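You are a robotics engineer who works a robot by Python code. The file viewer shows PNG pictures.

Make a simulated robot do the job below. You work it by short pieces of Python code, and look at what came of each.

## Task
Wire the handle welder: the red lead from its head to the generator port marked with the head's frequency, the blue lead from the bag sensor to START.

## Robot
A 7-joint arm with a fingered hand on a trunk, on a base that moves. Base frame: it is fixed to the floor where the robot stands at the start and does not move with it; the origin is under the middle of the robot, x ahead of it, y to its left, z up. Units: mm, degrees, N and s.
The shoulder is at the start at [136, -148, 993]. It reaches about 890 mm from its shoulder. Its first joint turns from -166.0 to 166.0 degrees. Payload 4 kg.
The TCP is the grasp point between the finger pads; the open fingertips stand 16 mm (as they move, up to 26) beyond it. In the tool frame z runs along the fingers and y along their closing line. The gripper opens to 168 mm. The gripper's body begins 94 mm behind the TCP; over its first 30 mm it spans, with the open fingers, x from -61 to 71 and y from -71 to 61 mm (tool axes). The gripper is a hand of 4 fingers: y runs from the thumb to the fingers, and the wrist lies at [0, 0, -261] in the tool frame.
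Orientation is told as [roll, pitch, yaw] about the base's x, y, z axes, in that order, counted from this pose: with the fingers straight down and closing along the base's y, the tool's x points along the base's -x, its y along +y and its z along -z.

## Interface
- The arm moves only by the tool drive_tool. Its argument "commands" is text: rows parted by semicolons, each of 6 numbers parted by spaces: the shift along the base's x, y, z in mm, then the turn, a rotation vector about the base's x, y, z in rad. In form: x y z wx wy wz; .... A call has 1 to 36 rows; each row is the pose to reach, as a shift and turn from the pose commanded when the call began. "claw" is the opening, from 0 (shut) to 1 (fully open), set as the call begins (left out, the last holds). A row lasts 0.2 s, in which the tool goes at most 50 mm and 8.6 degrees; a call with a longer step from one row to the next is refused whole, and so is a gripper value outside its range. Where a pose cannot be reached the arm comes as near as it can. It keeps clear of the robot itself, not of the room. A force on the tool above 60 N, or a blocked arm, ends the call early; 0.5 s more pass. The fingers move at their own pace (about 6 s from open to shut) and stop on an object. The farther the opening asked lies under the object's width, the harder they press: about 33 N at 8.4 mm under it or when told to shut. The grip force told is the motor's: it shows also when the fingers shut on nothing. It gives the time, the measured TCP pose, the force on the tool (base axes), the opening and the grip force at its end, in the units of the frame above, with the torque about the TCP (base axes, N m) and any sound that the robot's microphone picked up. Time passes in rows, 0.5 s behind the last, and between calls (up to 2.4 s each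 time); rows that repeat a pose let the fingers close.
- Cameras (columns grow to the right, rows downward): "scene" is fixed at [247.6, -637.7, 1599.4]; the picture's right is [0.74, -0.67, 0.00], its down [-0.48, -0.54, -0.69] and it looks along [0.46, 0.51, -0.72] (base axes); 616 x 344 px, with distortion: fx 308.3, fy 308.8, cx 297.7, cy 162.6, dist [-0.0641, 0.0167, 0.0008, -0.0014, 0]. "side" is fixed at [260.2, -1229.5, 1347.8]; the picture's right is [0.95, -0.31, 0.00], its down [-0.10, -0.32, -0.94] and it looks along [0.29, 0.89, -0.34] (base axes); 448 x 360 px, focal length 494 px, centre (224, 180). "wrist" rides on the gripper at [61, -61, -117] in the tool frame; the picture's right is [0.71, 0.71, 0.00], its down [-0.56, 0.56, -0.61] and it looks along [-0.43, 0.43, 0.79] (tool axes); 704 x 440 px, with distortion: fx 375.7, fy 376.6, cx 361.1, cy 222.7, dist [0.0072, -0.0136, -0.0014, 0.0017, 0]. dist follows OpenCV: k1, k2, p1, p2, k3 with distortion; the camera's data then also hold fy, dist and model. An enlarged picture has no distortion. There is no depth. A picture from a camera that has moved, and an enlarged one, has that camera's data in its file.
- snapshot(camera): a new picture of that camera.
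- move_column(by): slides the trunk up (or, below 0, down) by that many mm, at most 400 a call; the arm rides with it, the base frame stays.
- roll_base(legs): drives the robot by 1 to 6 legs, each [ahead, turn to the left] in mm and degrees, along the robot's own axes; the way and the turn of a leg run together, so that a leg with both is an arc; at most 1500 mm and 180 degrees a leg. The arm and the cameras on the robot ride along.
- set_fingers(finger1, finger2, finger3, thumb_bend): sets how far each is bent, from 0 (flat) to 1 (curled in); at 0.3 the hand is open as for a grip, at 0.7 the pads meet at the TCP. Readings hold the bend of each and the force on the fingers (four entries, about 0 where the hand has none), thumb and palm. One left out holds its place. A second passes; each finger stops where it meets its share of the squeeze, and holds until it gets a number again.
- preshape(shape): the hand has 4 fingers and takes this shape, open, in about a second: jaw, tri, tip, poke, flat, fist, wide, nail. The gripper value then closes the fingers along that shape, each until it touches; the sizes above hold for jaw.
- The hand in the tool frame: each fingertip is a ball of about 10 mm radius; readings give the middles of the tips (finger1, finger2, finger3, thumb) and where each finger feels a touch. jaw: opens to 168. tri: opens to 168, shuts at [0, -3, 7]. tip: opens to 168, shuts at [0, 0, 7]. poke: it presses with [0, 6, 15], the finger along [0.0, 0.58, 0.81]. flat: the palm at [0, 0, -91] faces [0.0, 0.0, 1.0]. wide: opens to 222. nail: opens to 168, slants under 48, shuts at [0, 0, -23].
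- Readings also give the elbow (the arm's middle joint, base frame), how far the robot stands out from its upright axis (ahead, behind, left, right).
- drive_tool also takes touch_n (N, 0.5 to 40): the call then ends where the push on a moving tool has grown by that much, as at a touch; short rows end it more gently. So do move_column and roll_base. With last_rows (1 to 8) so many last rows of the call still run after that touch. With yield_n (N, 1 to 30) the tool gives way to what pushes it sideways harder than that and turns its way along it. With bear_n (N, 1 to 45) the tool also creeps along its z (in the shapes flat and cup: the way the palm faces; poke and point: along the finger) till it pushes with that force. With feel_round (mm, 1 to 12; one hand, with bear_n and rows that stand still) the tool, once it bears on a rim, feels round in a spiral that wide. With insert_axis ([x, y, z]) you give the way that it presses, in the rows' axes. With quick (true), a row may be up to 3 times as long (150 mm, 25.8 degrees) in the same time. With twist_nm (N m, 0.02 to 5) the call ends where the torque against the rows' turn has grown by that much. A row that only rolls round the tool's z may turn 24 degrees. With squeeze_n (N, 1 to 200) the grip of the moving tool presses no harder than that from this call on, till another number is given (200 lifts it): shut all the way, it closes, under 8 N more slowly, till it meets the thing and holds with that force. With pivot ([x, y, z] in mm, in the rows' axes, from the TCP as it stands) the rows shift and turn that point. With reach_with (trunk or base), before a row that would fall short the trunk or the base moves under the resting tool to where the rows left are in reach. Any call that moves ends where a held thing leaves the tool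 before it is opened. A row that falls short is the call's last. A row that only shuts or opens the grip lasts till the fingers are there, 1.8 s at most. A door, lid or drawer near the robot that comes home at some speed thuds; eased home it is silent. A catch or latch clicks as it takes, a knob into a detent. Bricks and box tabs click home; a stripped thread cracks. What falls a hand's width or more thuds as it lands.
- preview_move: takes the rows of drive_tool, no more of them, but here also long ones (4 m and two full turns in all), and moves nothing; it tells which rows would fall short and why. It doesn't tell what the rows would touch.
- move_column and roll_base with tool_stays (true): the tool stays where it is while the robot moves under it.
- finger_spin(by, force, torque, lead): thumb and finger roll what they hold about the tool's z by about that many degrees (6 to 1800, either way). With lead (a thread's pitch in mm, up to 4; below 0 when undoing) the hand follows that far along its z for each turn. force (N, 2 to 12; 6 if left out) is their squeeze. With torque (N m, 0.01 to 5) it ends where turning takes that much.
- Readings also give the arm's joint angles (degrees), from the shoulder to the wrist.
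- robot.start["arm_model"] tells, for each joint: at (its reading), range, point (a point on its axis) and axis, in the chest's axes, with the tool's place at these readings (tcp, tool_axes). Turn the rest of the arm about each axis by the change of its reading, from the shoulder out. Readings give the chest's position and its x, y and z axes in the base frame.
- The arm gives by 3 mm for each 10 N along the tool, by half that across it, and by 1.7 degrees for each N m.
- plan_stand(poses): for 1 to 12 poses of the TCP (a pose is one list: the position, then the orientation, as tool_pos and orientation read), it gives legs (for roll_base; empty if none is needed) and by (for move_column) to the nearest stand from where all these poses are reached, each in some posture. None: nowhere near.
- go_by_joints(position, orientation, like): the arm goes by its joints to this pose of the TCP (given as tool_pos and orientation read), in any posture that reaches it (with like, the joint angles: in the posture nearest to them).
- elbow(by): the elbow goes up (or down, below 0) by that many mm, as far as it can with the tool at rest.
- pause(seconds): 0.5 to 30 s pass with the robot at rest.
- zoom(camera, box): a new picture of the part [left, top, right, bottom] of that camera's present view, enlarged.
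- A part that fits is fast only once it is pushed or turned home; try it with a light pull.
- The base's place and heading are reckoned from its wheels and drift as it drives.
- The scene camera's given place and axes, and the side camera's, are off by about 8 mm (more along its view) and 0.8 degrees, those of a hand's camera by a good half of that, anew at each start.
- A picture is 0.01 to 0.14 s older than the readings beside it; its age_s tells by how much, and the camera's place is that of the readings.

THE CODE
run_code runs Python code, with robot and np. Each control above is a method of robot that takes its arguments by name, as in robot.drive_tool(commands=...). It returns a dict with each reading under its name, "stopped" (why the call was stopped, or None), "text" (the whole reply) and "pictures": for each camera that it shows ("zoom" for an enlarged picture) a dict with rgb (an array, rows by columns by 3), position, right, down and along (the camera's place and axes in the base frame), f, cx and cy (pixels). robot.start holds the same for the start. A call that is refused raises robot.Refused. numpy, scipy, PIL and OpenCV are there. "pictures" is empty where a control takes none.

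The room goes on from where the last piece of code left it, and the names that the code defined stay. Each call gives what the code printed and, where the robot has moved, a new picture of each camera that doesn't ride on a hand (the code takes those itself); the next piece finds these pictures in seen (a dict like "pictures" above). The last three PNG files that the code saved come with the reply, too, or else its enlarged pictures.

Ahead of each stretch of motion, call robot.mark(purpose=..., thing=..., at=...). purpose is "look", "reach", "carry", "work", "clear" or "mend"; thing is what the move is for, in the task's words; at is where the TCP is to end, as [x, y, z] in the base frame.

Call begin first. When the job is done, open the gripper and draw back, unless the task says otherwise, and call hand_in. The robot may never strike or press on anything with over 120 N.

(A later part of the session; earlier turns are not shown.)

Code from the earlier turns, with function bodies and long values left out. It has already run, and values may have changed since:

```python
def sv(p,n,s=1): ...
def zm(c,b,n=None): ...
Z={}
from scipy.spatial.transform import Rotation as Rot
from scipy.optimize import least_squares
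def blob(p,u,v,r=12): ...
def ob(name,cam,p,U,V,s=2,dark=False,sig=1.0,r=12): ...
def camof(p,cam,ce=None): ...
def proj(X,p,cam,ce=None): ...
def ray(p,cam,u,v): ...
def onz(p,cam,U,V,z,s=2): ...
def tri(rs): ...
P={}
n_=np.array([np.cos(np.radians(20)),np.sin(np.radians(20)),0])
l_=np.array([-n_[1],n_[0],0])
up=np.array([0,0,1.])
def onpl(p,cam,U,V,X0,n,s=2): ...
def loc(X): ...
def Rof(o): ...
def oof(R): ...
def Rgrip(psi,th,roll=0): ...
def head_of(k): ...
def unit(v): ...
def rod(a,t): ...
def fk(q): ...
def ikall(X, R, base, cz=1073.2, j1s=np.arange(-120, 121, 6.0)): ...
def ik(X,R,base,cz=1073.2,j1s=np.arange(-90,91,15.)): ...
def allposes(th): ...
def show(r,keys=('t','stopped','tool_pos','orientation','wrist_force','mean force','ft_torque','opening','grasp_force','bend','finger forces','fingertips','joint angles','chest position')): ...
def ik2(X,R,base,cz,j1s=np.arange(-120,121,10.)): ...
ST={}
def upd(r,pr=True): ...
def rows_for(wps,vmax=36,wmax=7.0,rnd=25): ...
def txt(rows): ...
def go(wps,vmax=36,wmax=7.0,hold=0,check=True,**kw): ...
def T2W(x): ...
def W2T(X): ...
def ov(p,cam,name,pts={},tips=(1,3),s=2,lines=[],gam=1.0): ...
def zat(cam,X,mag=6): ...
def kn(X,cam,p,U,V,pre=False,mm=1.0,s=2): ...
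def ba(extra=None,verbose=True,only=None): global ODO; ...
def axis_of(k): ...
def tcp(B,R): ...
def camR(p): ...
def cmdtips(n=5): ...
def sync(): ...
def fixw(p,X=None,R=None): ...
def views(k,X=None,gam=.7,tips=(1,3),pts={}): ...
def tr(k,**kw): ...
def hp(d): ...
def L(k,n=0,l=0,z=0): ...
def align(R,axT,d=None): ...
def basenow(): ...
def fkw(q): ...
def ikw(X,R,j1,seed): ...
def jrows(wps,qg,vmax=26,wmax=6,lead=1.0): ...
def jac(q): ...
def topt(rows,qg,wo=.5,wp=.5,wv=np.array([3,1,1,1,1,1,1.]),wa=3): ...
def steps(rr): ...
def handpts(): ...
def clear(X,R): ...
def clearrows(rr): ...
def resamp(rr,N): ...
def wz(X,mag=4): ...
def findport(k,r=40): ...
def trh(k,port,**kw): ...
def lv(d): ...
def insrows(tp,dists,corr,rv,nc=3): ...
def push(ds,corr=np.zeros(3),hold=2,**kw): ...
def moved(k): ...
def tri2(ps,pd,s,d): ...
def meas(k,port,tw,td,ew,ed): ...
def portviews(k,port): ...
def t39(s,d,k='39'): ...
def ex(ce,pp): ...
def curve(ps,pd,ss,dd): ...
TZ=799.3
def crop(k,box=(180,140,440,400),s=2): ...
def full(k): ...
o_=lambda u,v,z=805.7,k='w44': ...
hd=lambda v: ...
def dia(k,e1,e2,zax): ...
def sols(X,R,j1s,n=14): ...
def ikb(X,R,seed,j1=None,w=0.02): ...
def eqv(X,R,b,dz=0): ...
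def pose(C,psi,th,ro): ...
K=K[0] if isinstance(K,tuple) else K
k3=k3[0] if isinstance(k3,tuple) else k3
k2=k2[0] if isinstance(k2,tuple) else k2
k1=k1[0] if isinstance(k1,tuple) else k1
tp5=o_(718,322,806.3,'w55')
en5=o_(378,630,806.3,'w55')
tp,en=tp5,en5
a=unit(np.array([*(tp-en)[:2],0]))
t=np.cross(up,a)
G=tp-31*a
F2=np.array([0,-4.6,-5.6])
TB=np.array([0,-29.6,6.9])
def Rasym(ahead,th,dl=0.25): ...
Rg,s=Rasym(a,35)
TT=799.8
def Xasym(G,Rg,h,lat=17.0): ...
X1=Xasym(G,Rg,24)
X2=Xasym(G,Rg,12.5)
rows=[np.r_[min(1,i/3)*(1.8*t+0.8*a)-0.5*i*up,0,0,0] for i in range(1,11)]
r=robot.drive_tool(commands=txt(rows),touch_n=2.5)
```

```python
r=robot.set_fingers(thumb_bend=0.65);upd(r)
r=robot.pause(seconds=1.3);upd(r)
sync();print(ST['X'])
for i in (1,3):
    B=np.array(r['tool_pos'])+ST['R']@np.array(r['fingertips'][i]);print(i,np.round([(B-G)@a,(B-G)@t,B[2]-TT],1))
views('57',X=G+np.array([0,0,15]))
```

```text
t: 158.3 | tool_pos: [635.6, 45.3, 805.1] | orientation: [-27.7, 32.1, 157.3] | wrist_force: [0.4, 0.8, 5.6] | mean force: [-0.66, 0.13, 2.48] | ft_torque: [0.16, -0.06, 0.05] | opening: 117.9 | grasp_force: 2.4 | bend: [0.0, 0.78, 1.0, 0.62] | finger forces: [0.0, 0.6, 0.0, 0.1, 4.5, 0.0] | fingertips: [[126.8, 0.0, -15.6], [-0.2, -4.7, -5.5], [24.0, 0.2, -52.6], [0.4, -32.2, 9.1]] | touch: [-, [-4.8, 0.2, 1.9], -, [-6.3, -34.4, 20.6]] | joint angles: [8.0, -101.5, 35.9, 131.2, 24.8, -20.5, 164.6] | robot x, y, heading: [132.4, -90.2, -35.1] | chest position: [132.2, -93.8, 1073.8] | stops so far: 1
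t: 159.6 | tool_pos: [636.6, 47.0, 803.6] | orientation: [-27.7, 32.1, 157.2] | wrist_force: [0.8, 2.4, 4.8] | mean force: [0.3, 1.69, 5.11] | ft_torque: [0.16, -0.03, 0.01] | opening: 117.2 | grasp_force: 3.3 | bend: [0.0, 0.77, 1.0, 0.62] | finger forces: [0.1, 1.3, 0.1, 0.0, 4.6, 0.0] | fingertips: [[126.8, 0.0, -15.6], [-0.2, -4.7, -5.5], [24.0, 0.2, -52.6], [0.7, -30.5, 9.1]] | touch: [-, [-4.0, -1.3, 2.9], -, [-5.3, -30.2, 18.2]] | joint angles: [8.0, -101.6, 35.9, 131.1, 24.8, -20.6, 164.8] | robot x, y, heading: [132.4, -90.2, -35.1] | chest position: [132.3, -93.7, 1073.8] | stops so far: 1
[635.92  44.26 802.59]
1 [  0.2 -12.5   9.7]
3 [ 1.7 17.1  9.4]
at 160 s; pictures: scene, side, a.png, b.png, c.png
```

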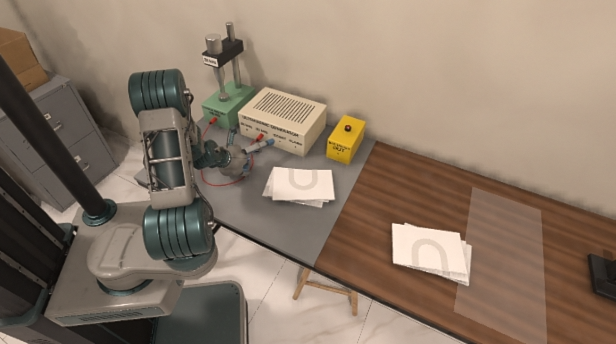

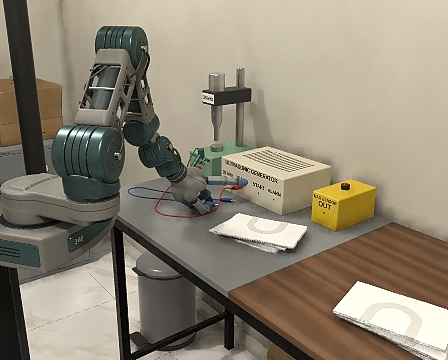

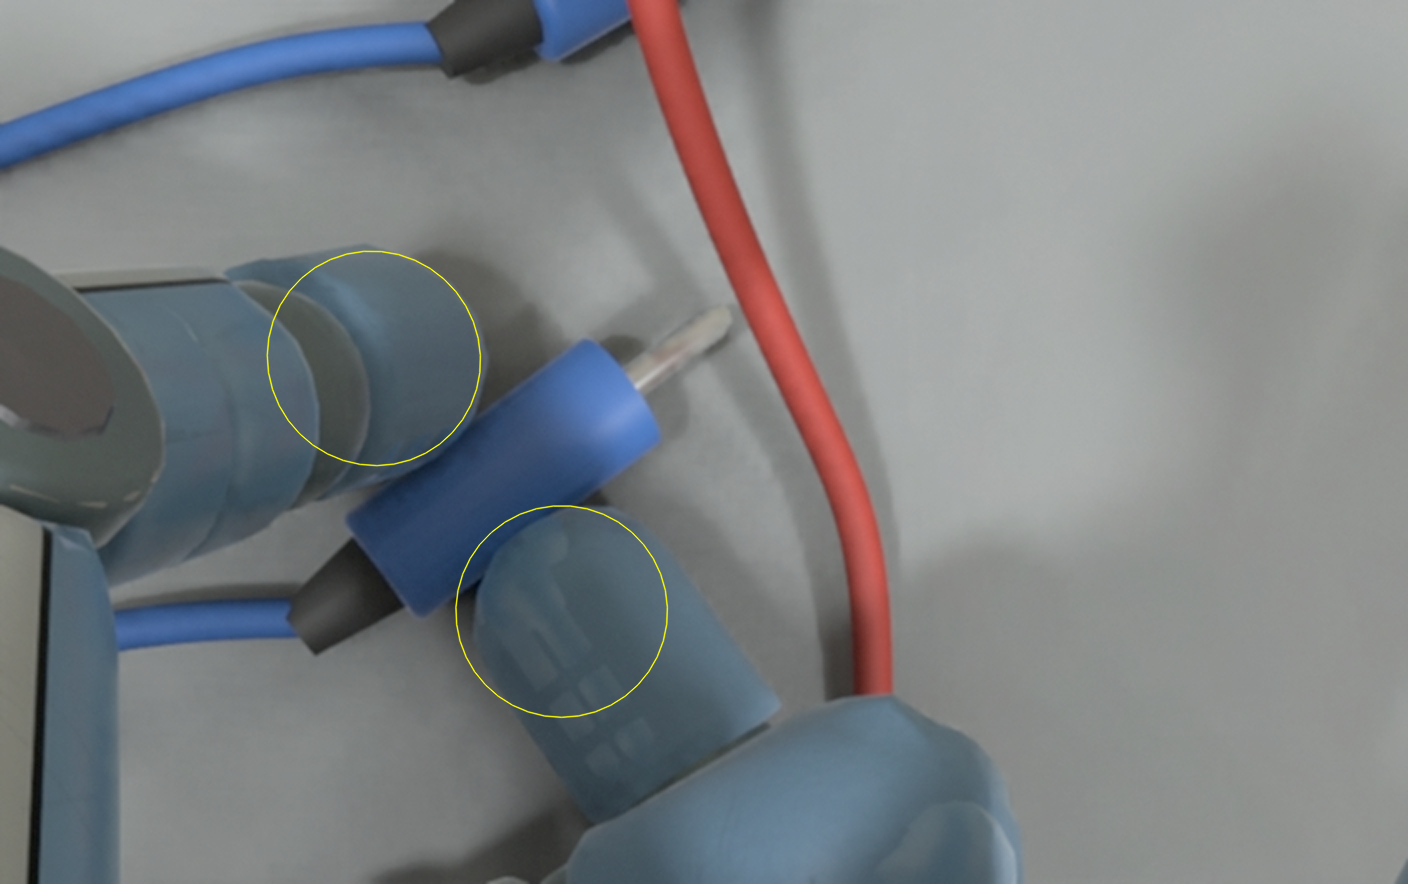

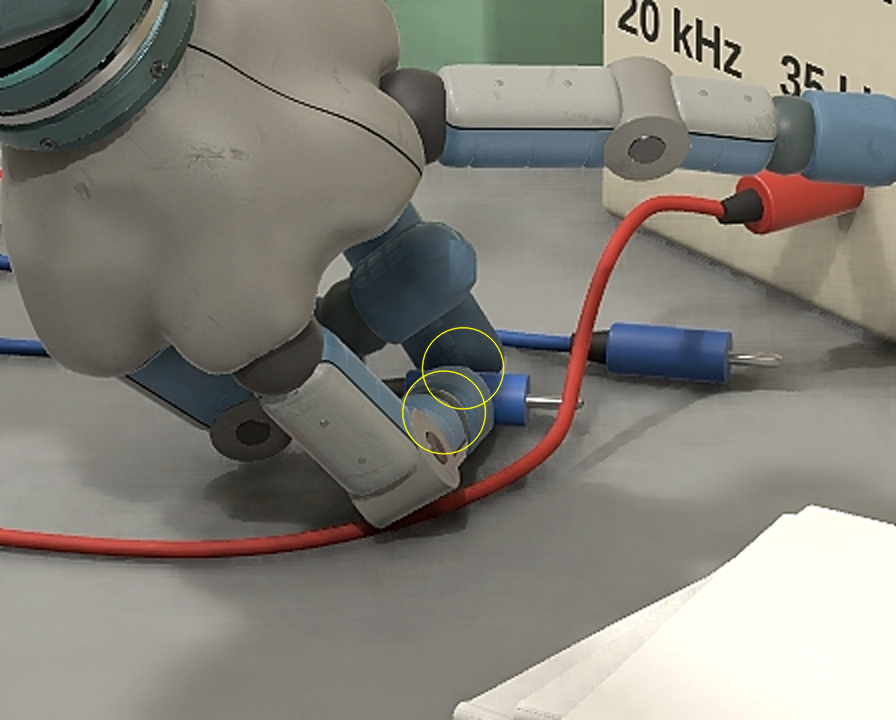

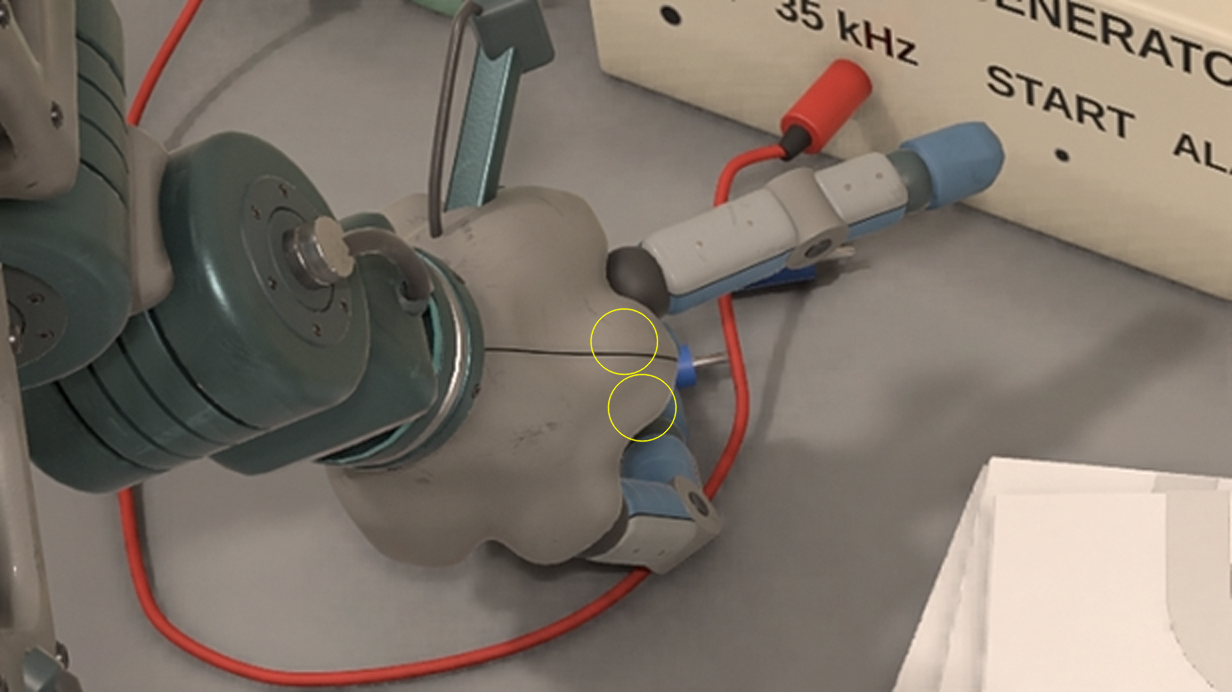

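```python
pv_=ST['R']@F2
rows=[]
for f_ in (0.2,0.4,0.6,0.8,1,1):
    w=np.radians(1.6)*f_*a
    d=pv_-Rot.from_rotvec(w).apply(pv_)+1.3*f_*up
    rows.append(np.r_[d,w])
r=robot.drive_tool(commands=txt(rows));upd(r)
sync();print(ST['X'])
for i in (1,3):
    B=np.array(r['tool_pos'])+ST['R']@np.array(r['fingertips'][i]);print(i,np.round([(B-G)@a,(B-G)@t,B[2]-TT],1))
views('58',X=G+np.array([0,0,15]))
```

```text
t: 161.3 | tool_pos: [635.8, 47.1, 807.2] | orientation: [-29.3, 32.1, 156.6] | wrist_force: [-0.3, 1.1, 3.3] | ft_torque: [0.0, -0.02, 0.0] | opening: 116.0 | grasp_force: 7.0 | bend: [0.0, 0.76, 1.0, 0.64] | finger forces: [0.1, 8.9, 0.0, 0.0, 5.7, 0.1] | fingertips: [[126.8, 0.0, -15.6], [0.5, -1.4, -3.2], [24.0, 0.2, -52.6], [0.7, -24.6, 7.5]] | touch: [-, [-1.8, -2.5, 3.3], -, [-0.9, -17.6, 7.0]] | joint angles: [8.7, -102.1, 35.8, 131.6, 24.7, -22.2, 165.2] | joints allow a turn about the tool's z of: [10.0, -340.0] | robot x, y, heading: [132.4, -90.2, -35.1] | chest position: [132.4, -93.7, 1073.7] | stops so far: 1 | stopped in row 5: the held thing left the tool; the commanded pose is now the measured one
[635.96  46.04 805.88]
1 [  1.9 -14.7  10.6]
3 [ 1.5 10.8 12.4]
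at 161 s; pictures: scene, side, a.png, b.png, c.png
```

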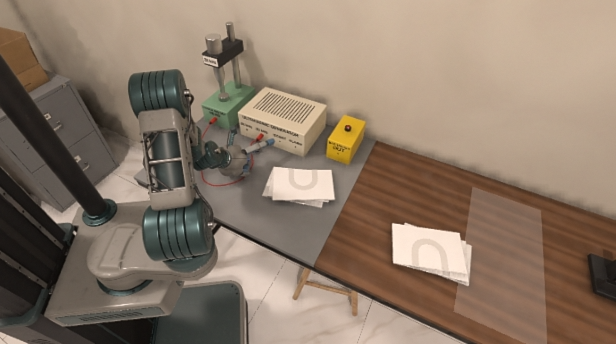

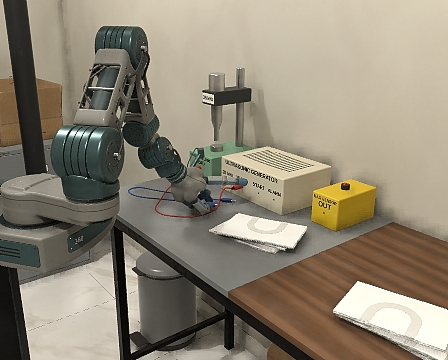

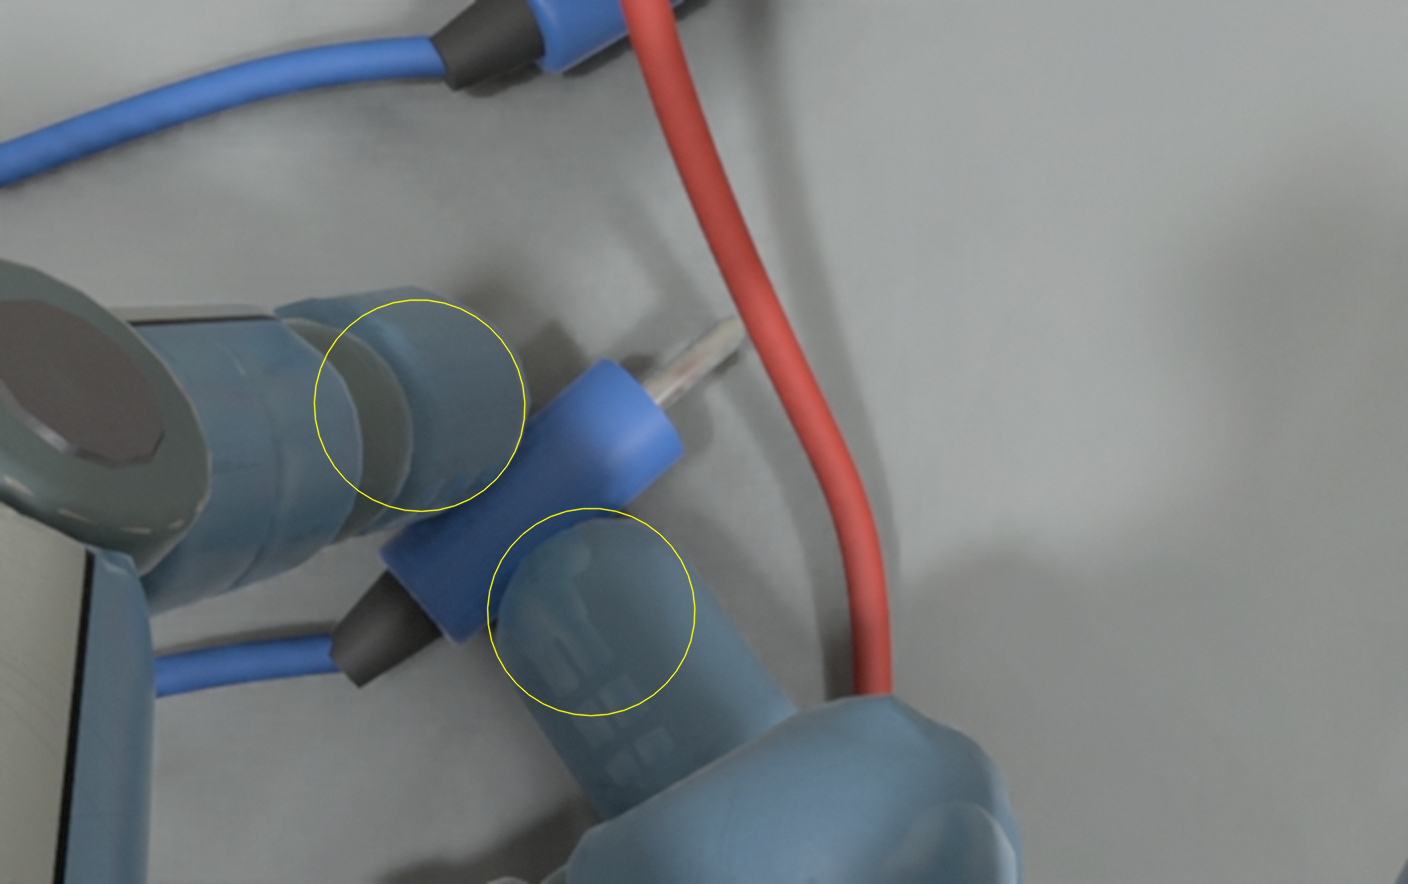

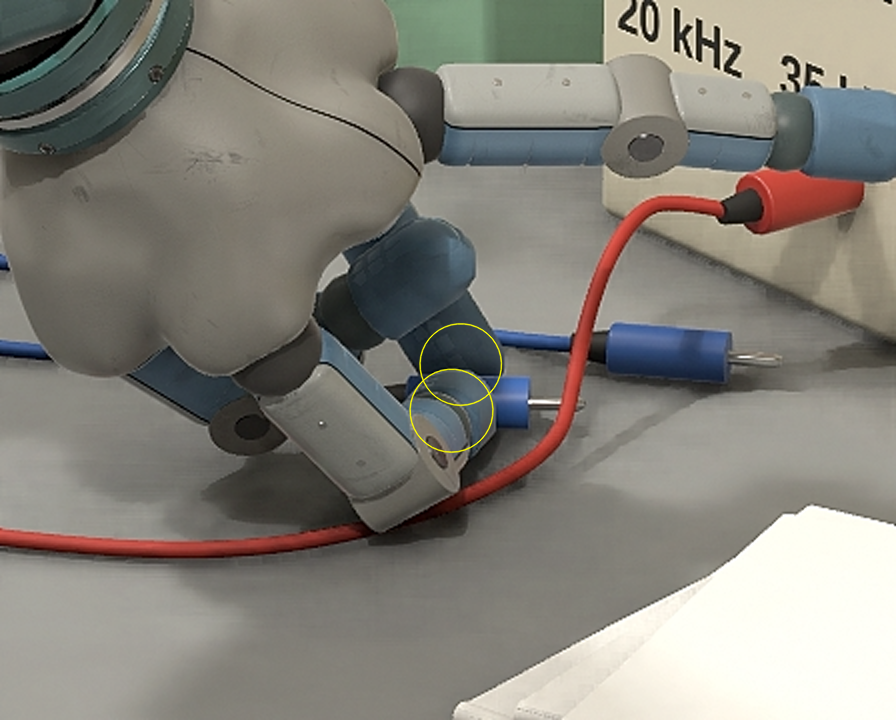

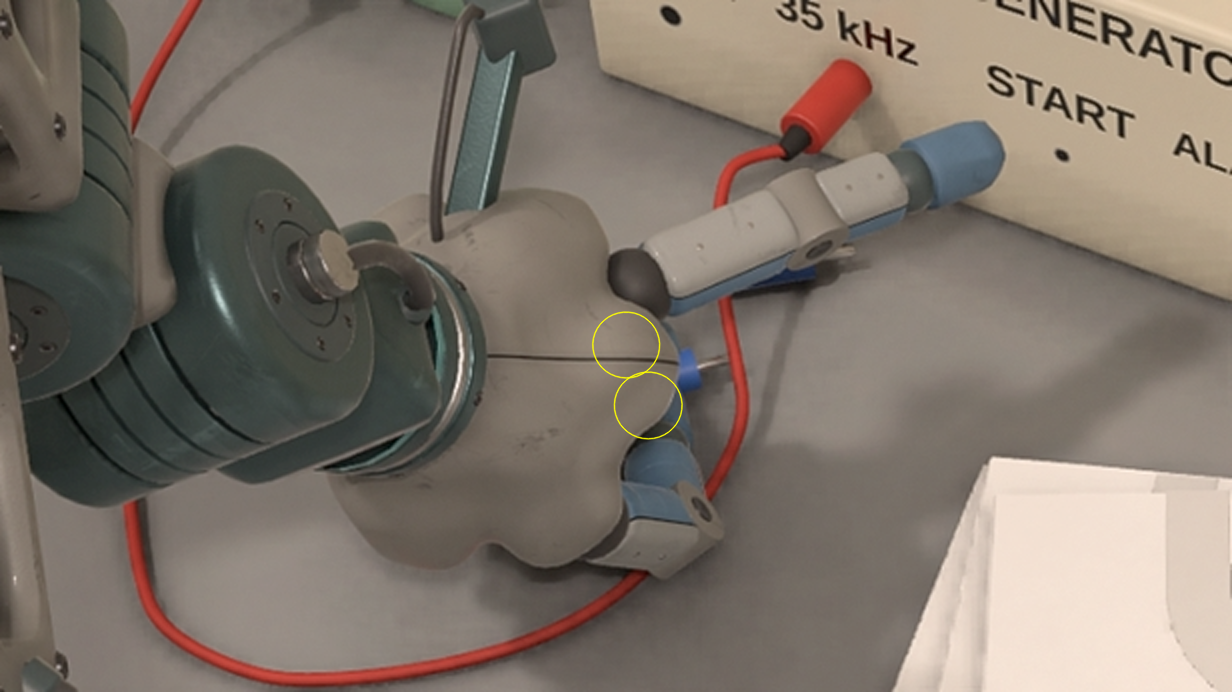

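```python
robot.mark(purpose="carry",thing="blue lead plug to the bag sensor OUT port",at=[float(v) for v in L('out',-48,-10,0)])
r=robot.drive_tool(commands=txt([np.r_[z*up-b_*a,0,0,0] for z,b_ in [(1,0),(2.5,0),(4,1),(6,3)]]));upd(r)
sync();print(ST['X'])
for i in (1,3):
    B=np.array(r['tool_pos'])+ST['R']@np.array(r['fingertips'][i]);print(i,np.round([(B-G)@a,(B-G)@t,B[2]-TT],1))
views('59',X=G+np.array([0,0,15]))
```

```text
t: 162.5 | tool_pos: [632.6, 45.9, 812.9] | orientation: [-29.2, 32.1, 156.5] | wrist_force: [0.8, 0.6, -0.3] | ft_torque: [-0.01, 0.02, 0.05] | opening: 115.8 | grasp_force: 4.8 | bend: [0.0, 0.75, 1.0, 0.65] | finger forces: [0.0, 4.7, 0.1, 0.0, 4.5, 0.0] | fingertips: [[126.8, 0.0, -15.6], [0.1, 2.4, -2.2], [24.0, 0.2, -52.6], [-0.2, -20.8, 7.4]] | touch: [-, [-2.5, -2.5, 2.2], -, [-0.8, -13.9, 6.8]] | joint angles: [8.8, -102.8, 34.5, 132.3, 24.9, -21.2, 165.6] | joints allow a turn about the tool's z of: [10.0, -340.0] | robot x, y, heading: [132.4, -90.2, -35.1] | chest position: [132.4, -93.7, 1073.8] | stops so far: 1
[633.49  47.35 812.2 ]
1 [  0.4 -19.9  13.8]
3 [-0.9  5.1 16.1]
at 163 s; pictures: scene, side, a.png, b.png, c.png
```

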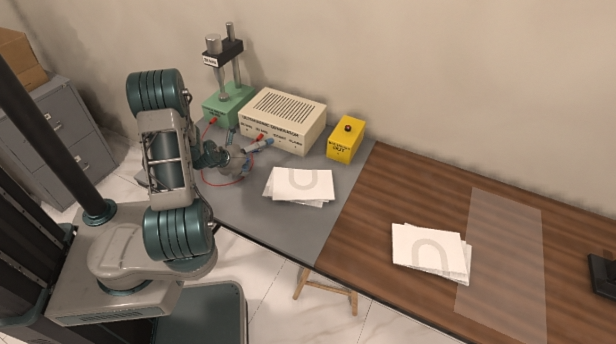

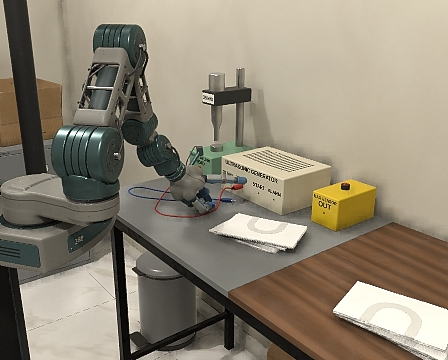

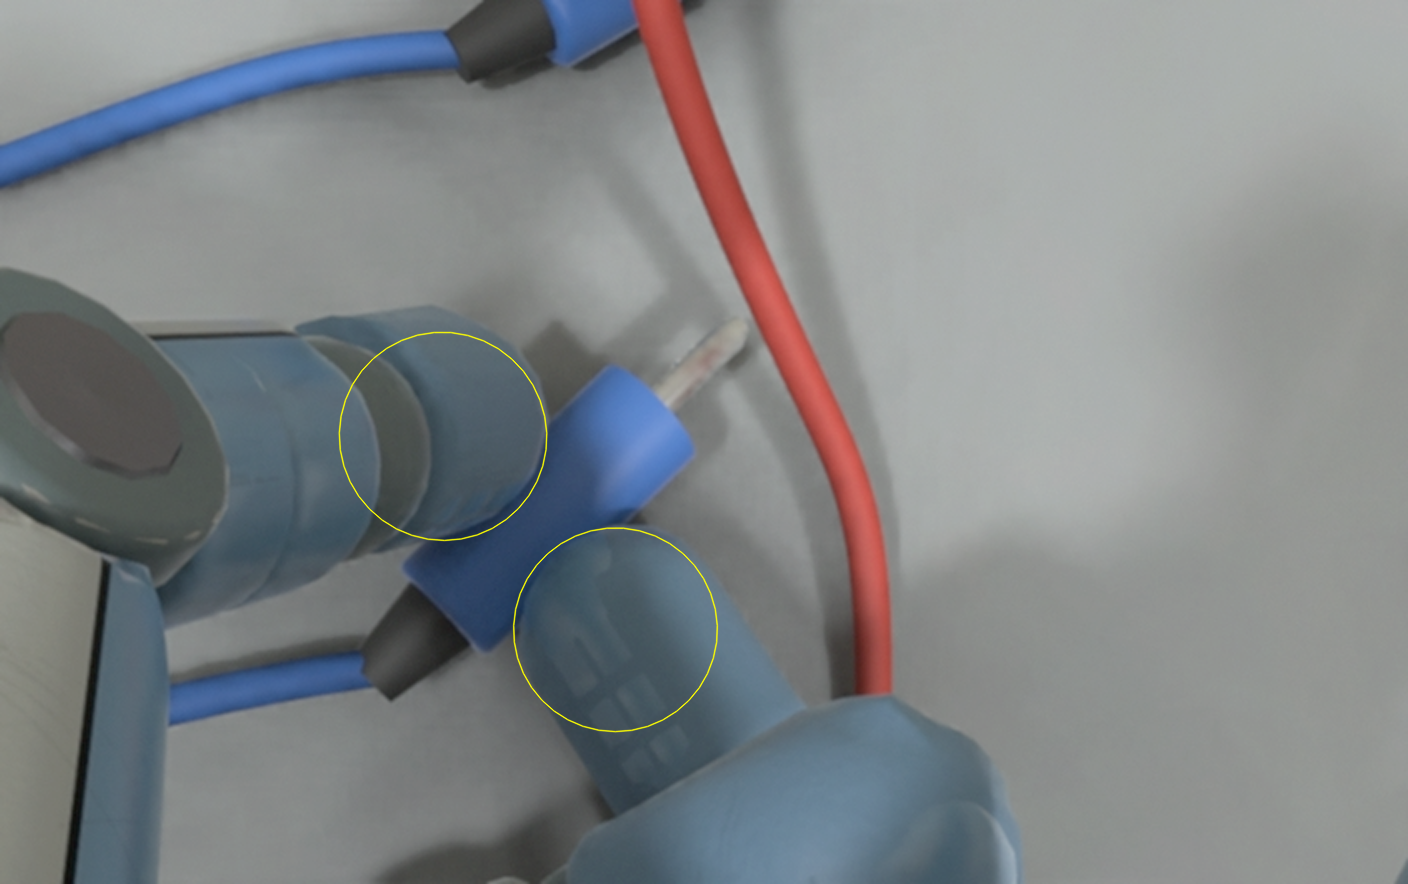

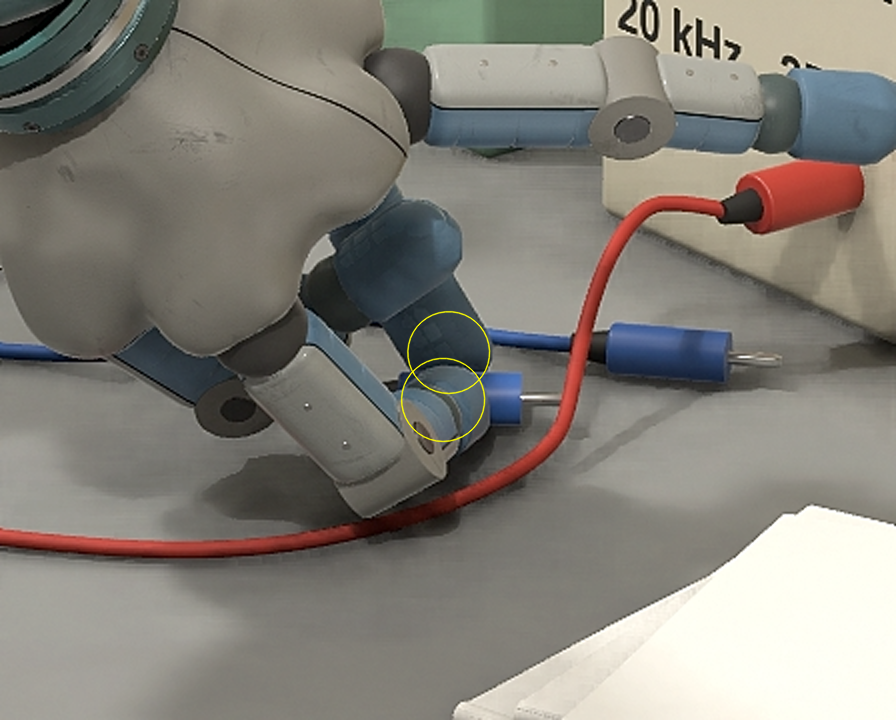

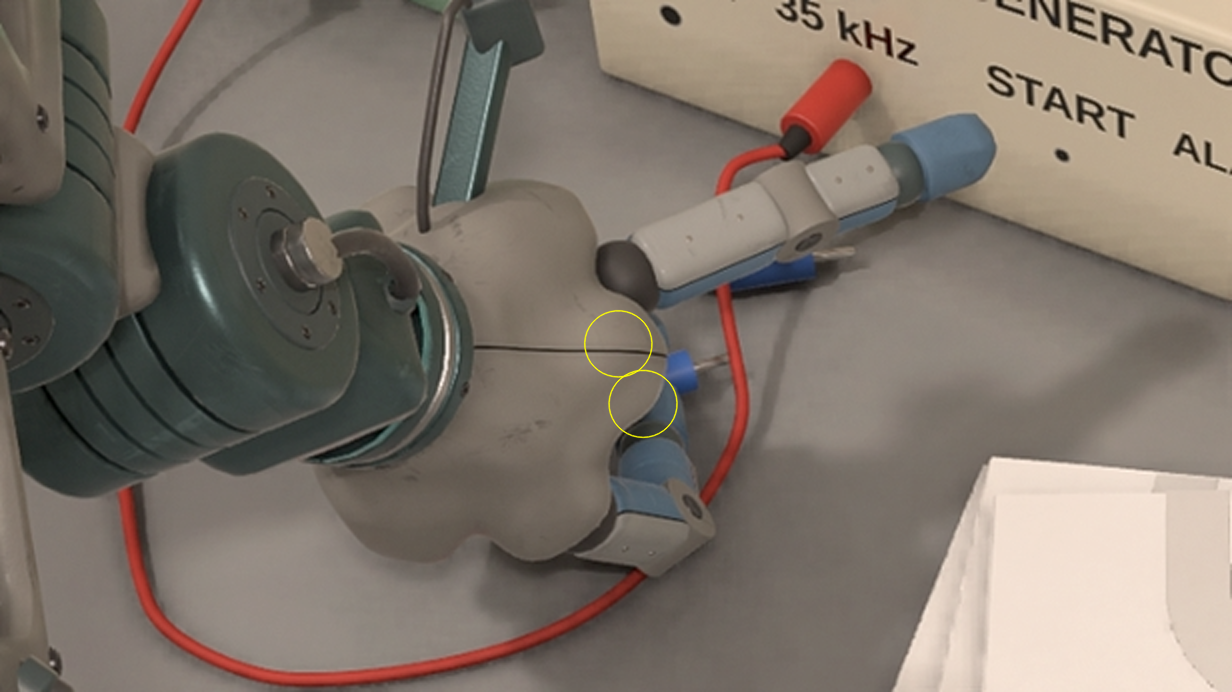

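```python
r=robot.drive_tool(commands=txt([np.r_[z*up-b_*a,0,0,0] for z,b_ in [(1,2.5),(3,6),(7,9),(14,10),(23,9),(33,6),(41,1),(45,-4)]]));upd(r)
sync();print(ST['X'])
views('60',X=T2W(np.array([0,-10,5.])))
```

```text
t: 164.6 | tool_pos: [636.2, 45.5, 857.5] | orientation: [-29.2, 32.1, 156.5] | wrist_force: [0.5, 0.4, 0.4] | ft_torque: [0.03, 0.0, 0.0] | opening: 115.8 | grasp_force: 4.2 | bend: [0.0, 0.75, 1.0, 0.65] | finger forces: [0.0, 4.6, 0.1, 0.0, 4.5, 0.0] | fingertips: [[126.8, 0.0, -15.6], [0.1, 2.4, -2.2], [24.0, 0.2, -52.6], [-0.2, -20.8, 7.4]] | touch: [-, [-2.2, -2.4, 2.7], -, [-0.7, -14.3, 6.7]] | joint angles: [12.6, -104.6, 25.8, 130.9, 22.6, -12.7, 159.6] | joints allow a turn about the tool's z of: [20.0, -330.0] | robot x, y, heading: [132.4, -90.2, -35.1] | chest position: [132.6, -93.7, 1073.8] | stops so far: 1
[637.24  45.9  857.2 ]
at 165 s; pictures: scene, side, a.png, b.png, c.png
```

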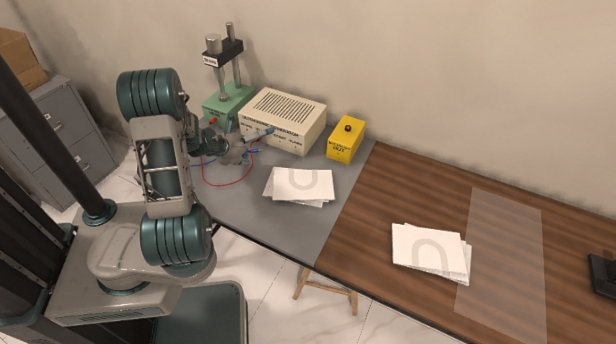

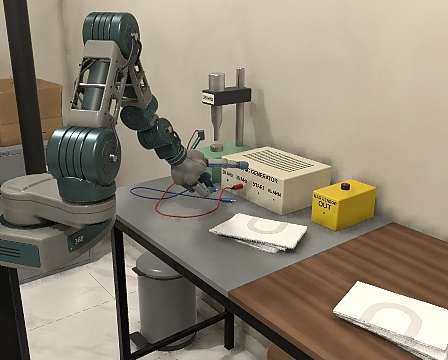

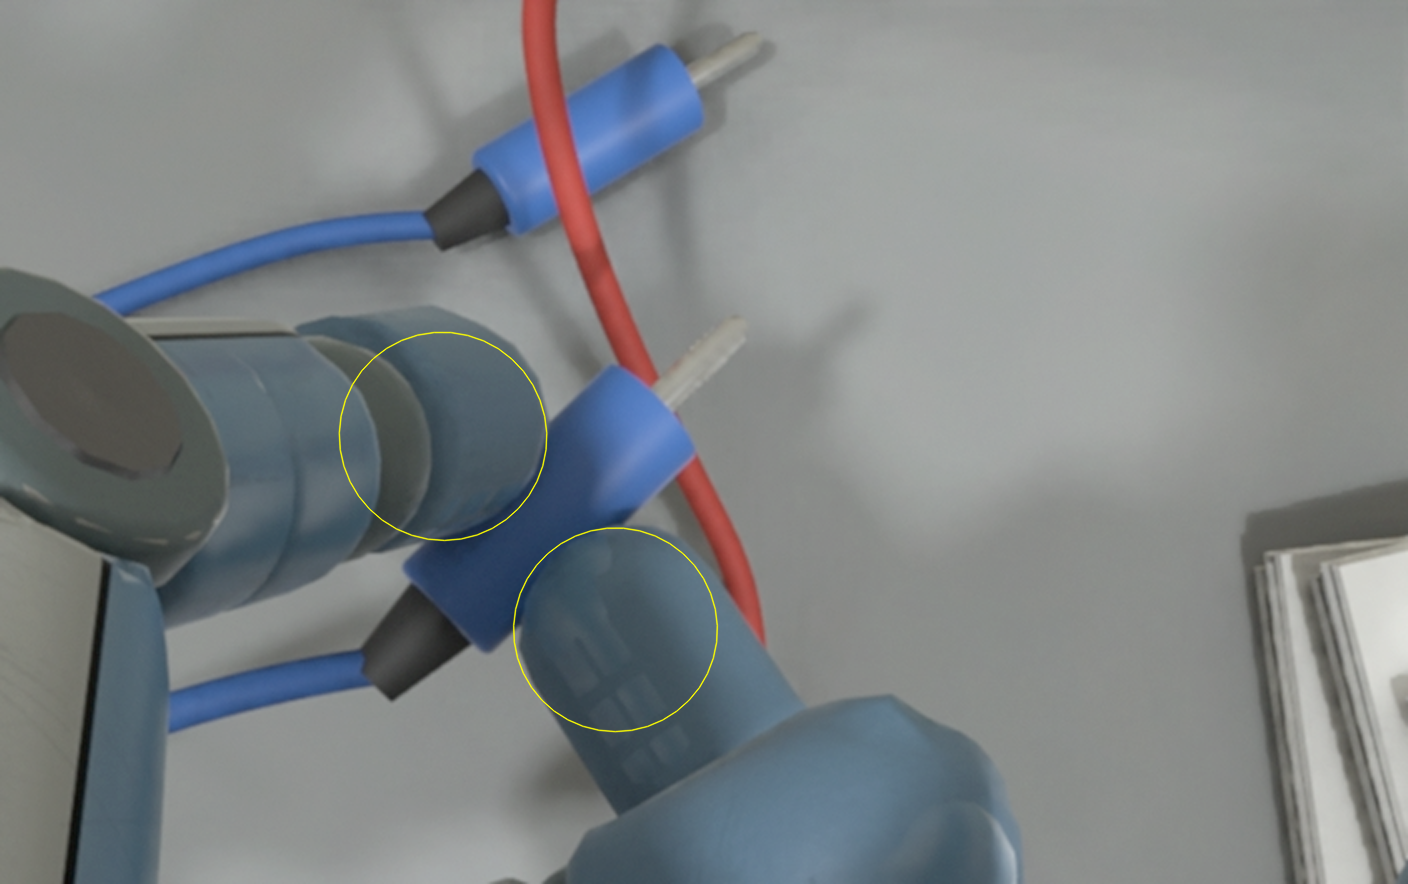

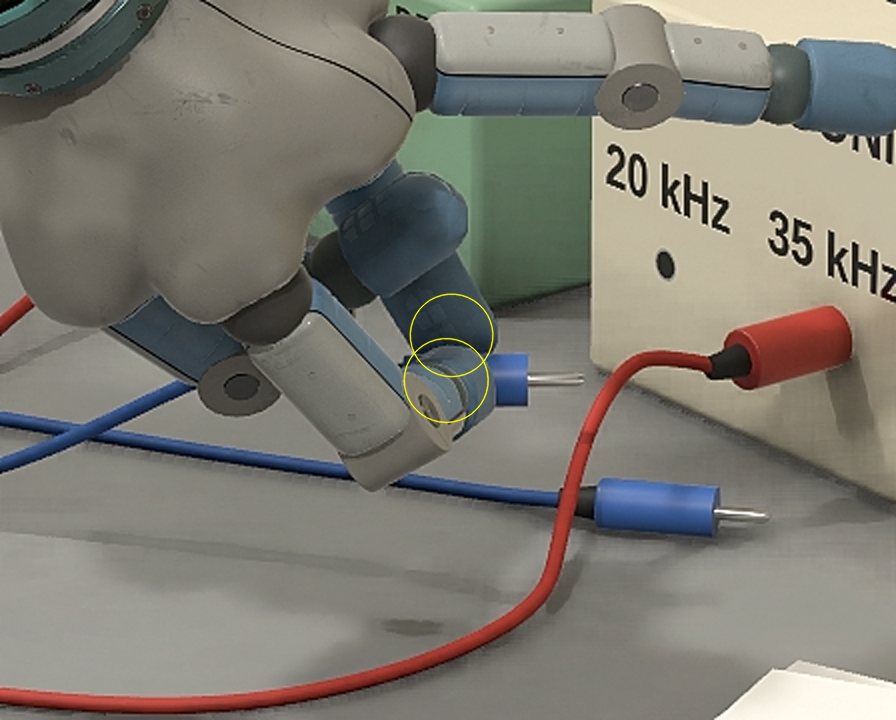

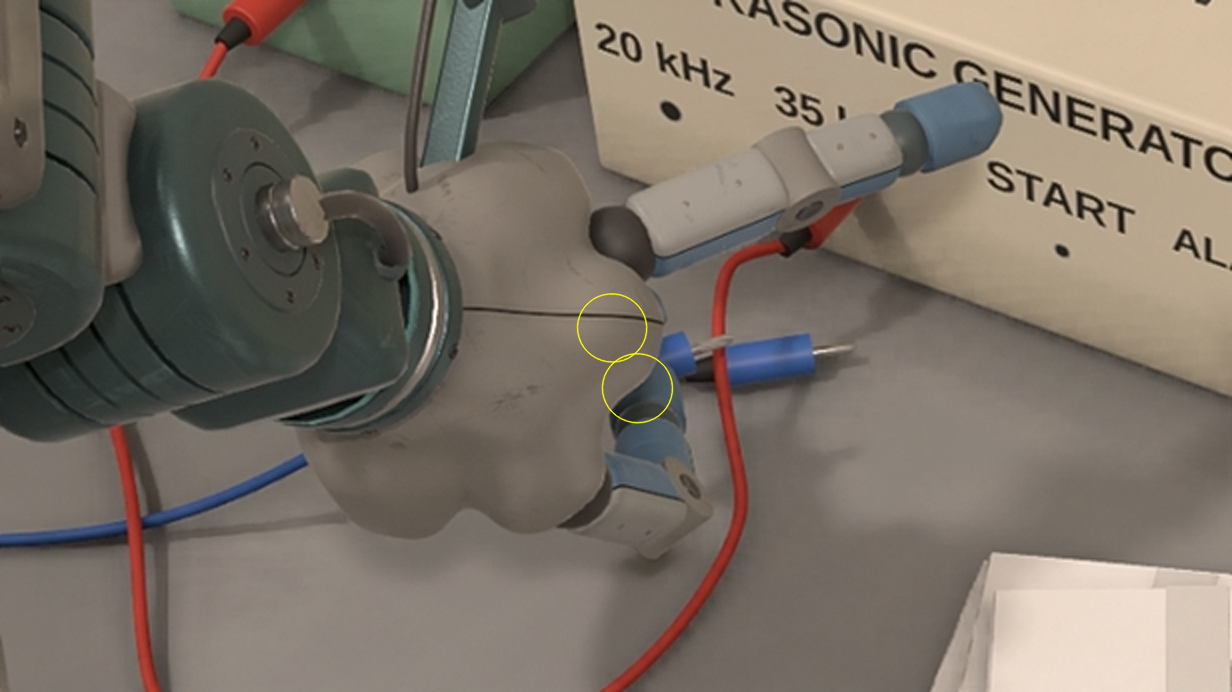

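```python
tp=tr('60',w=(739,322),d=(583,379));tp=tp[0] if isinstance(tp,tuple) else tp
def pray(p,cam,U,V):
    A=onz(p,cam,U,V,800.);B=onz(p,cam,U,V,900.);return B,unit(A-B)
def onplane(k,uvw,side1,side2):
    o,d=pray(Z['w'+k],'wrist',*uvw)
    o1,d1=pray(Z['d'+k],'side',*side1);o2,d2=pray(Z['d'+k],'side',*side2)
    nn=np.cross(d1,d2);return o+d*((o1-o)@nn)/(d@nn)
en=onplane('60',(375,682),(583,379),(450,380.5))
ax=unit(tp-en);print(en,np.linalg.norm(tp-en),hd(ax),np.degrees(np.arcsin(ax[2])))
tipT=W2T(tp);axT=ST['R'].T@ax;print(tipT,axT)
for ro in (-25,-15,-5,5,15,25):
    Ri=align(Rgrip(30,34,ro),axT);Xi=L('out',14)-Ri@tipT
    f1=Xi+Ri@[126.8,0,-15.6]-P['out']
    print(ro,np.round(oof(Ri),0),np.round([f1@n_,f1@l_,f1[2]]),{k:round(v,1) for k,v in clear(Xi,Ri).items() if v<35},np.round(ikb(Xi,Ri,np.array(ST['r']['joint angles']))[0]))
```

```text
[670.8   46.38 853.08] [0.13, 0.13] tool [23.71 -2.43 23.97] loc [-92.42 -16.91  14.31]
[620.14  61.56 852.83] 52.881457780032825 -16.68956764934757 0.27211211296898075
[23.71 -2.43 23.97] [0.84 0.15 0.51]
-25 [  27.   25. -138.] [81. 43. 77.] {'table': 24.3, 'paper': 30.3, 'gen': 25.3, 'sens': 6.7, 'lamp': 21.2} [ 12. -63.  45.  90.  14.  12.  63.]
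-15 [  16.   28. -143.] [81. 29. 83.] {'table': 26.6, 'paper': 33.1, 'sens': 6.7, 'lamp': 10.5} [ 16. -60.  46.  85.   2.  17.  65.]
-5 [   5.   31. -149.] [81. 15. 87.] {'table': 29.0, 'paper': 34.7, 'sens': 6.7, 'lamp': 4.9} [ 18. -56.  49.  79. -10.  22.  69.]
5 [  -6.   32. -155.] [81. -0. 88.] {'table': 31.4, 'sens': 6.7, 'lamp': 5.7} [ 19. -50.  54.  72. -23.  27.  75.]
15 [ -18.   32. -161.] [ 81. -15.  86.] {'table': 33.6, 'paper': 34.1, 'sens': 6.7, 'lamp': 4.4} [ 17. -42.  60.  64. -37.  30.  82.]
25 [ -30.   32. -167.] [ 81. -30.  83.] {'table': 33.3, 'paper': 30.1, 'sens': 6.7, 'lamp': 4.7} [ 11. -30.  68.  54. -52.  33.  91.]
at 165 s; pictures: none, as the robot has not moved
```

```python
Ri=align(Rgrip(30,34,-12),axT);Xi=L('out',-12)-Ri@tipT
Rm=(Rot.from_rotvec(0.55*Rot.from_matrix(Ri@ST['R'].T).as_rotvec())*Rot.from_matrix(ST['R'])).as_matrix()
Xm=ST['X']+0.62*(Xi-ST['X'])-22*n_;Xm[2]=860
Xn=Xi-25*n_+3*up+4*l_
wps=[(Xm,Rm),(Xn,Ri),(Xi,Ri)]
rr=rows_for(wps,vmax=18,wmax=4);print(len(rr),clearrows(rr))
print(robot.preview_move(commands=txt(rr))['text'][:300])
p=zat('side',np.array([560,130,800.]),3);sv(p,'a.png',3)
```

```text
21 {'table': 27, 'paper': 16, 'gen': 24, 'sens': 21, 'lamp': 8}
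every row is in reach
fingertips at the last pose, as now bent (base frame): [[931.0, -124.0, 923.0], [849.0, -188.0, 850.0], [839.0, -179.0, 903.0], [842.0, -168.0, 837.0]]
at 165 s; pictures: scene, side, a.png
```

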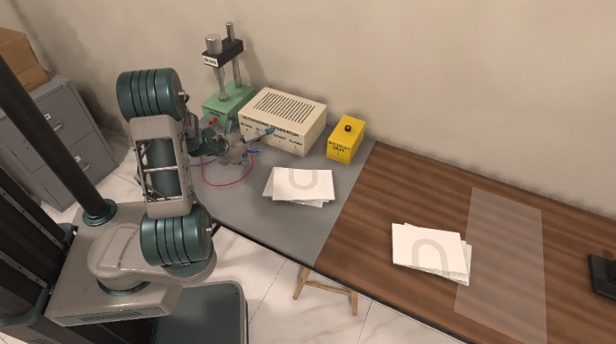

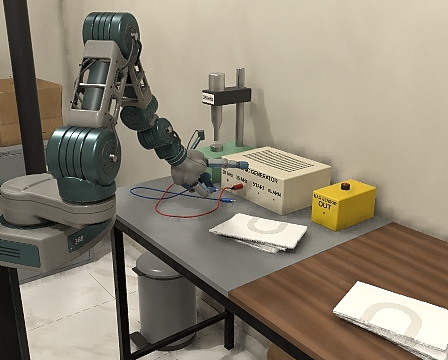

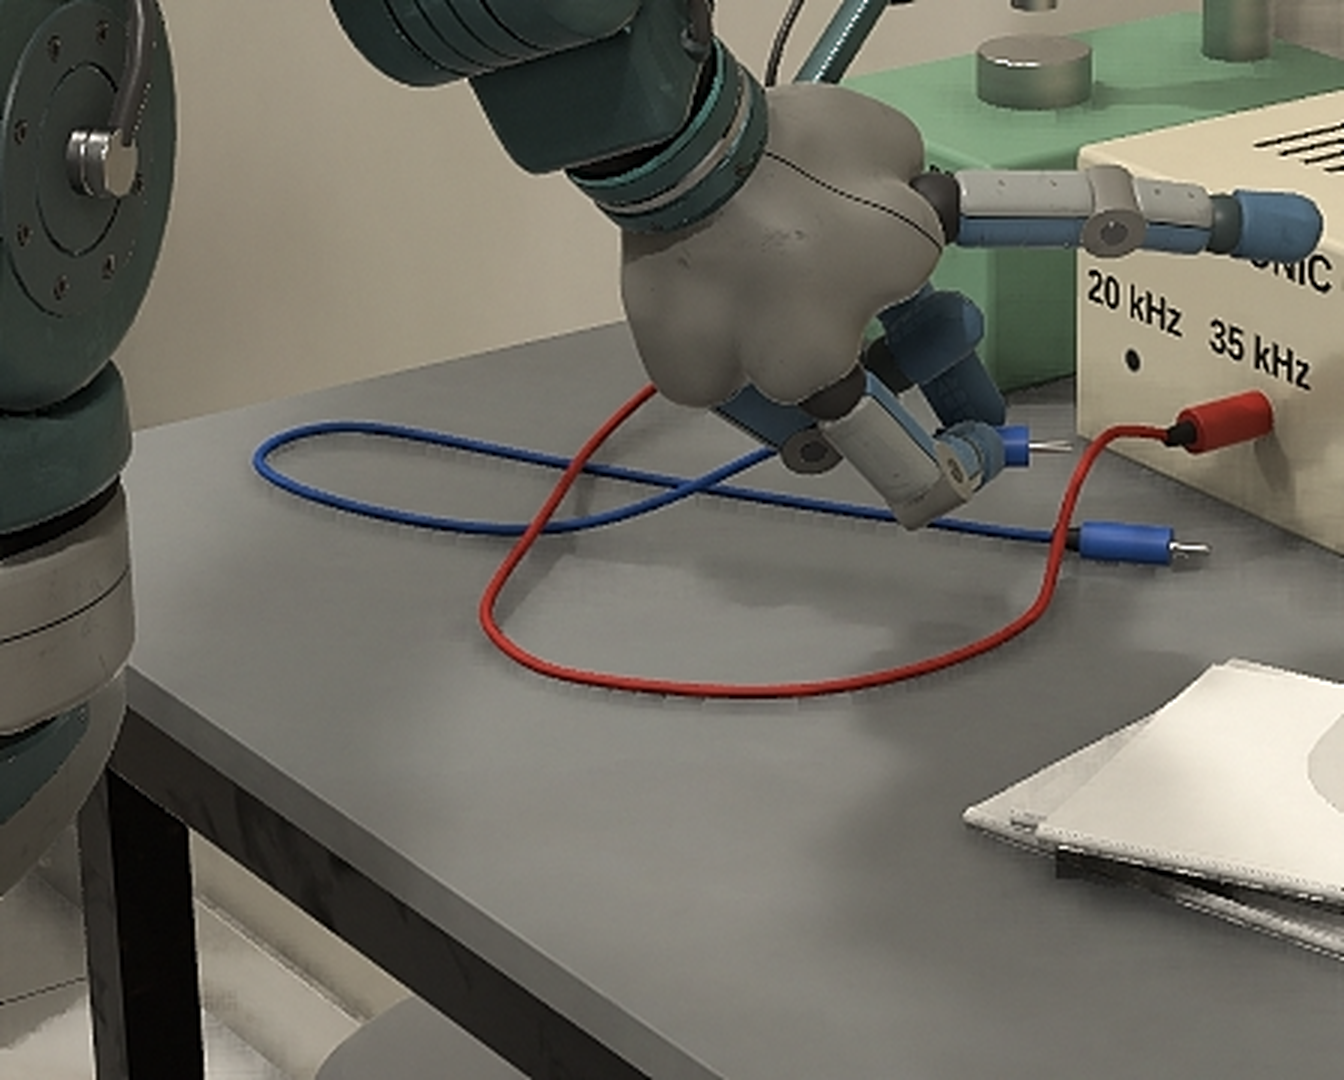

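```python
robot.mark(purpose="carry",thing="blue lead plug to the bag sensor OUT port",at=[float(v) for v in Xi])
r=go(wps,vmax=18,wmax=4)
sync();print(ST['X'])
portviews('61','out')
```

```text
t: 169.2 | tool_pos: [849.0, -187.9, 846.9] | orientation: [12.9, 28.7, -145.1] | wrist_force: [-0.7, 0.8, 0.0] | ft_torque: [0.0, 0.0, -0.05] | opening: 115.8 | grasp_force: 4.2 | bend: [0.0, 0.75, 1.0, 0.65] | finger forces: [0.0, 4.4, 0.0, 0.1, 4.6, 0.1] | fingertips: [[126.8, 0.0, -15.6], [0.1, 2.4, -2.2], [24.0, 0.2, -52.6], [-0.2, -20.8, 7.4]] | touch: [-, [-1.9, -3.1, 3.0], -, [-0.8, -14.1, 7.2]] | joint angles: [14.9, -55.8, 41.5, 93.3, -2.1, 13.9, 65.2] | joints allow a turn about the tool's z of: [110.0, -240.0] | robot x, y, heading: [132.4, -90.2, -35.1] | chest position: [132.6, -93.7, 1073.8] | stops so far: 1
[ 848.54 -186.34  847.58]
out [353.28 223.56] [372.79 213.02] on face l,z 2.48 4.93 perp 2.23
at 169 s; pictures: scene, side, c.png, b.png, a.png
```

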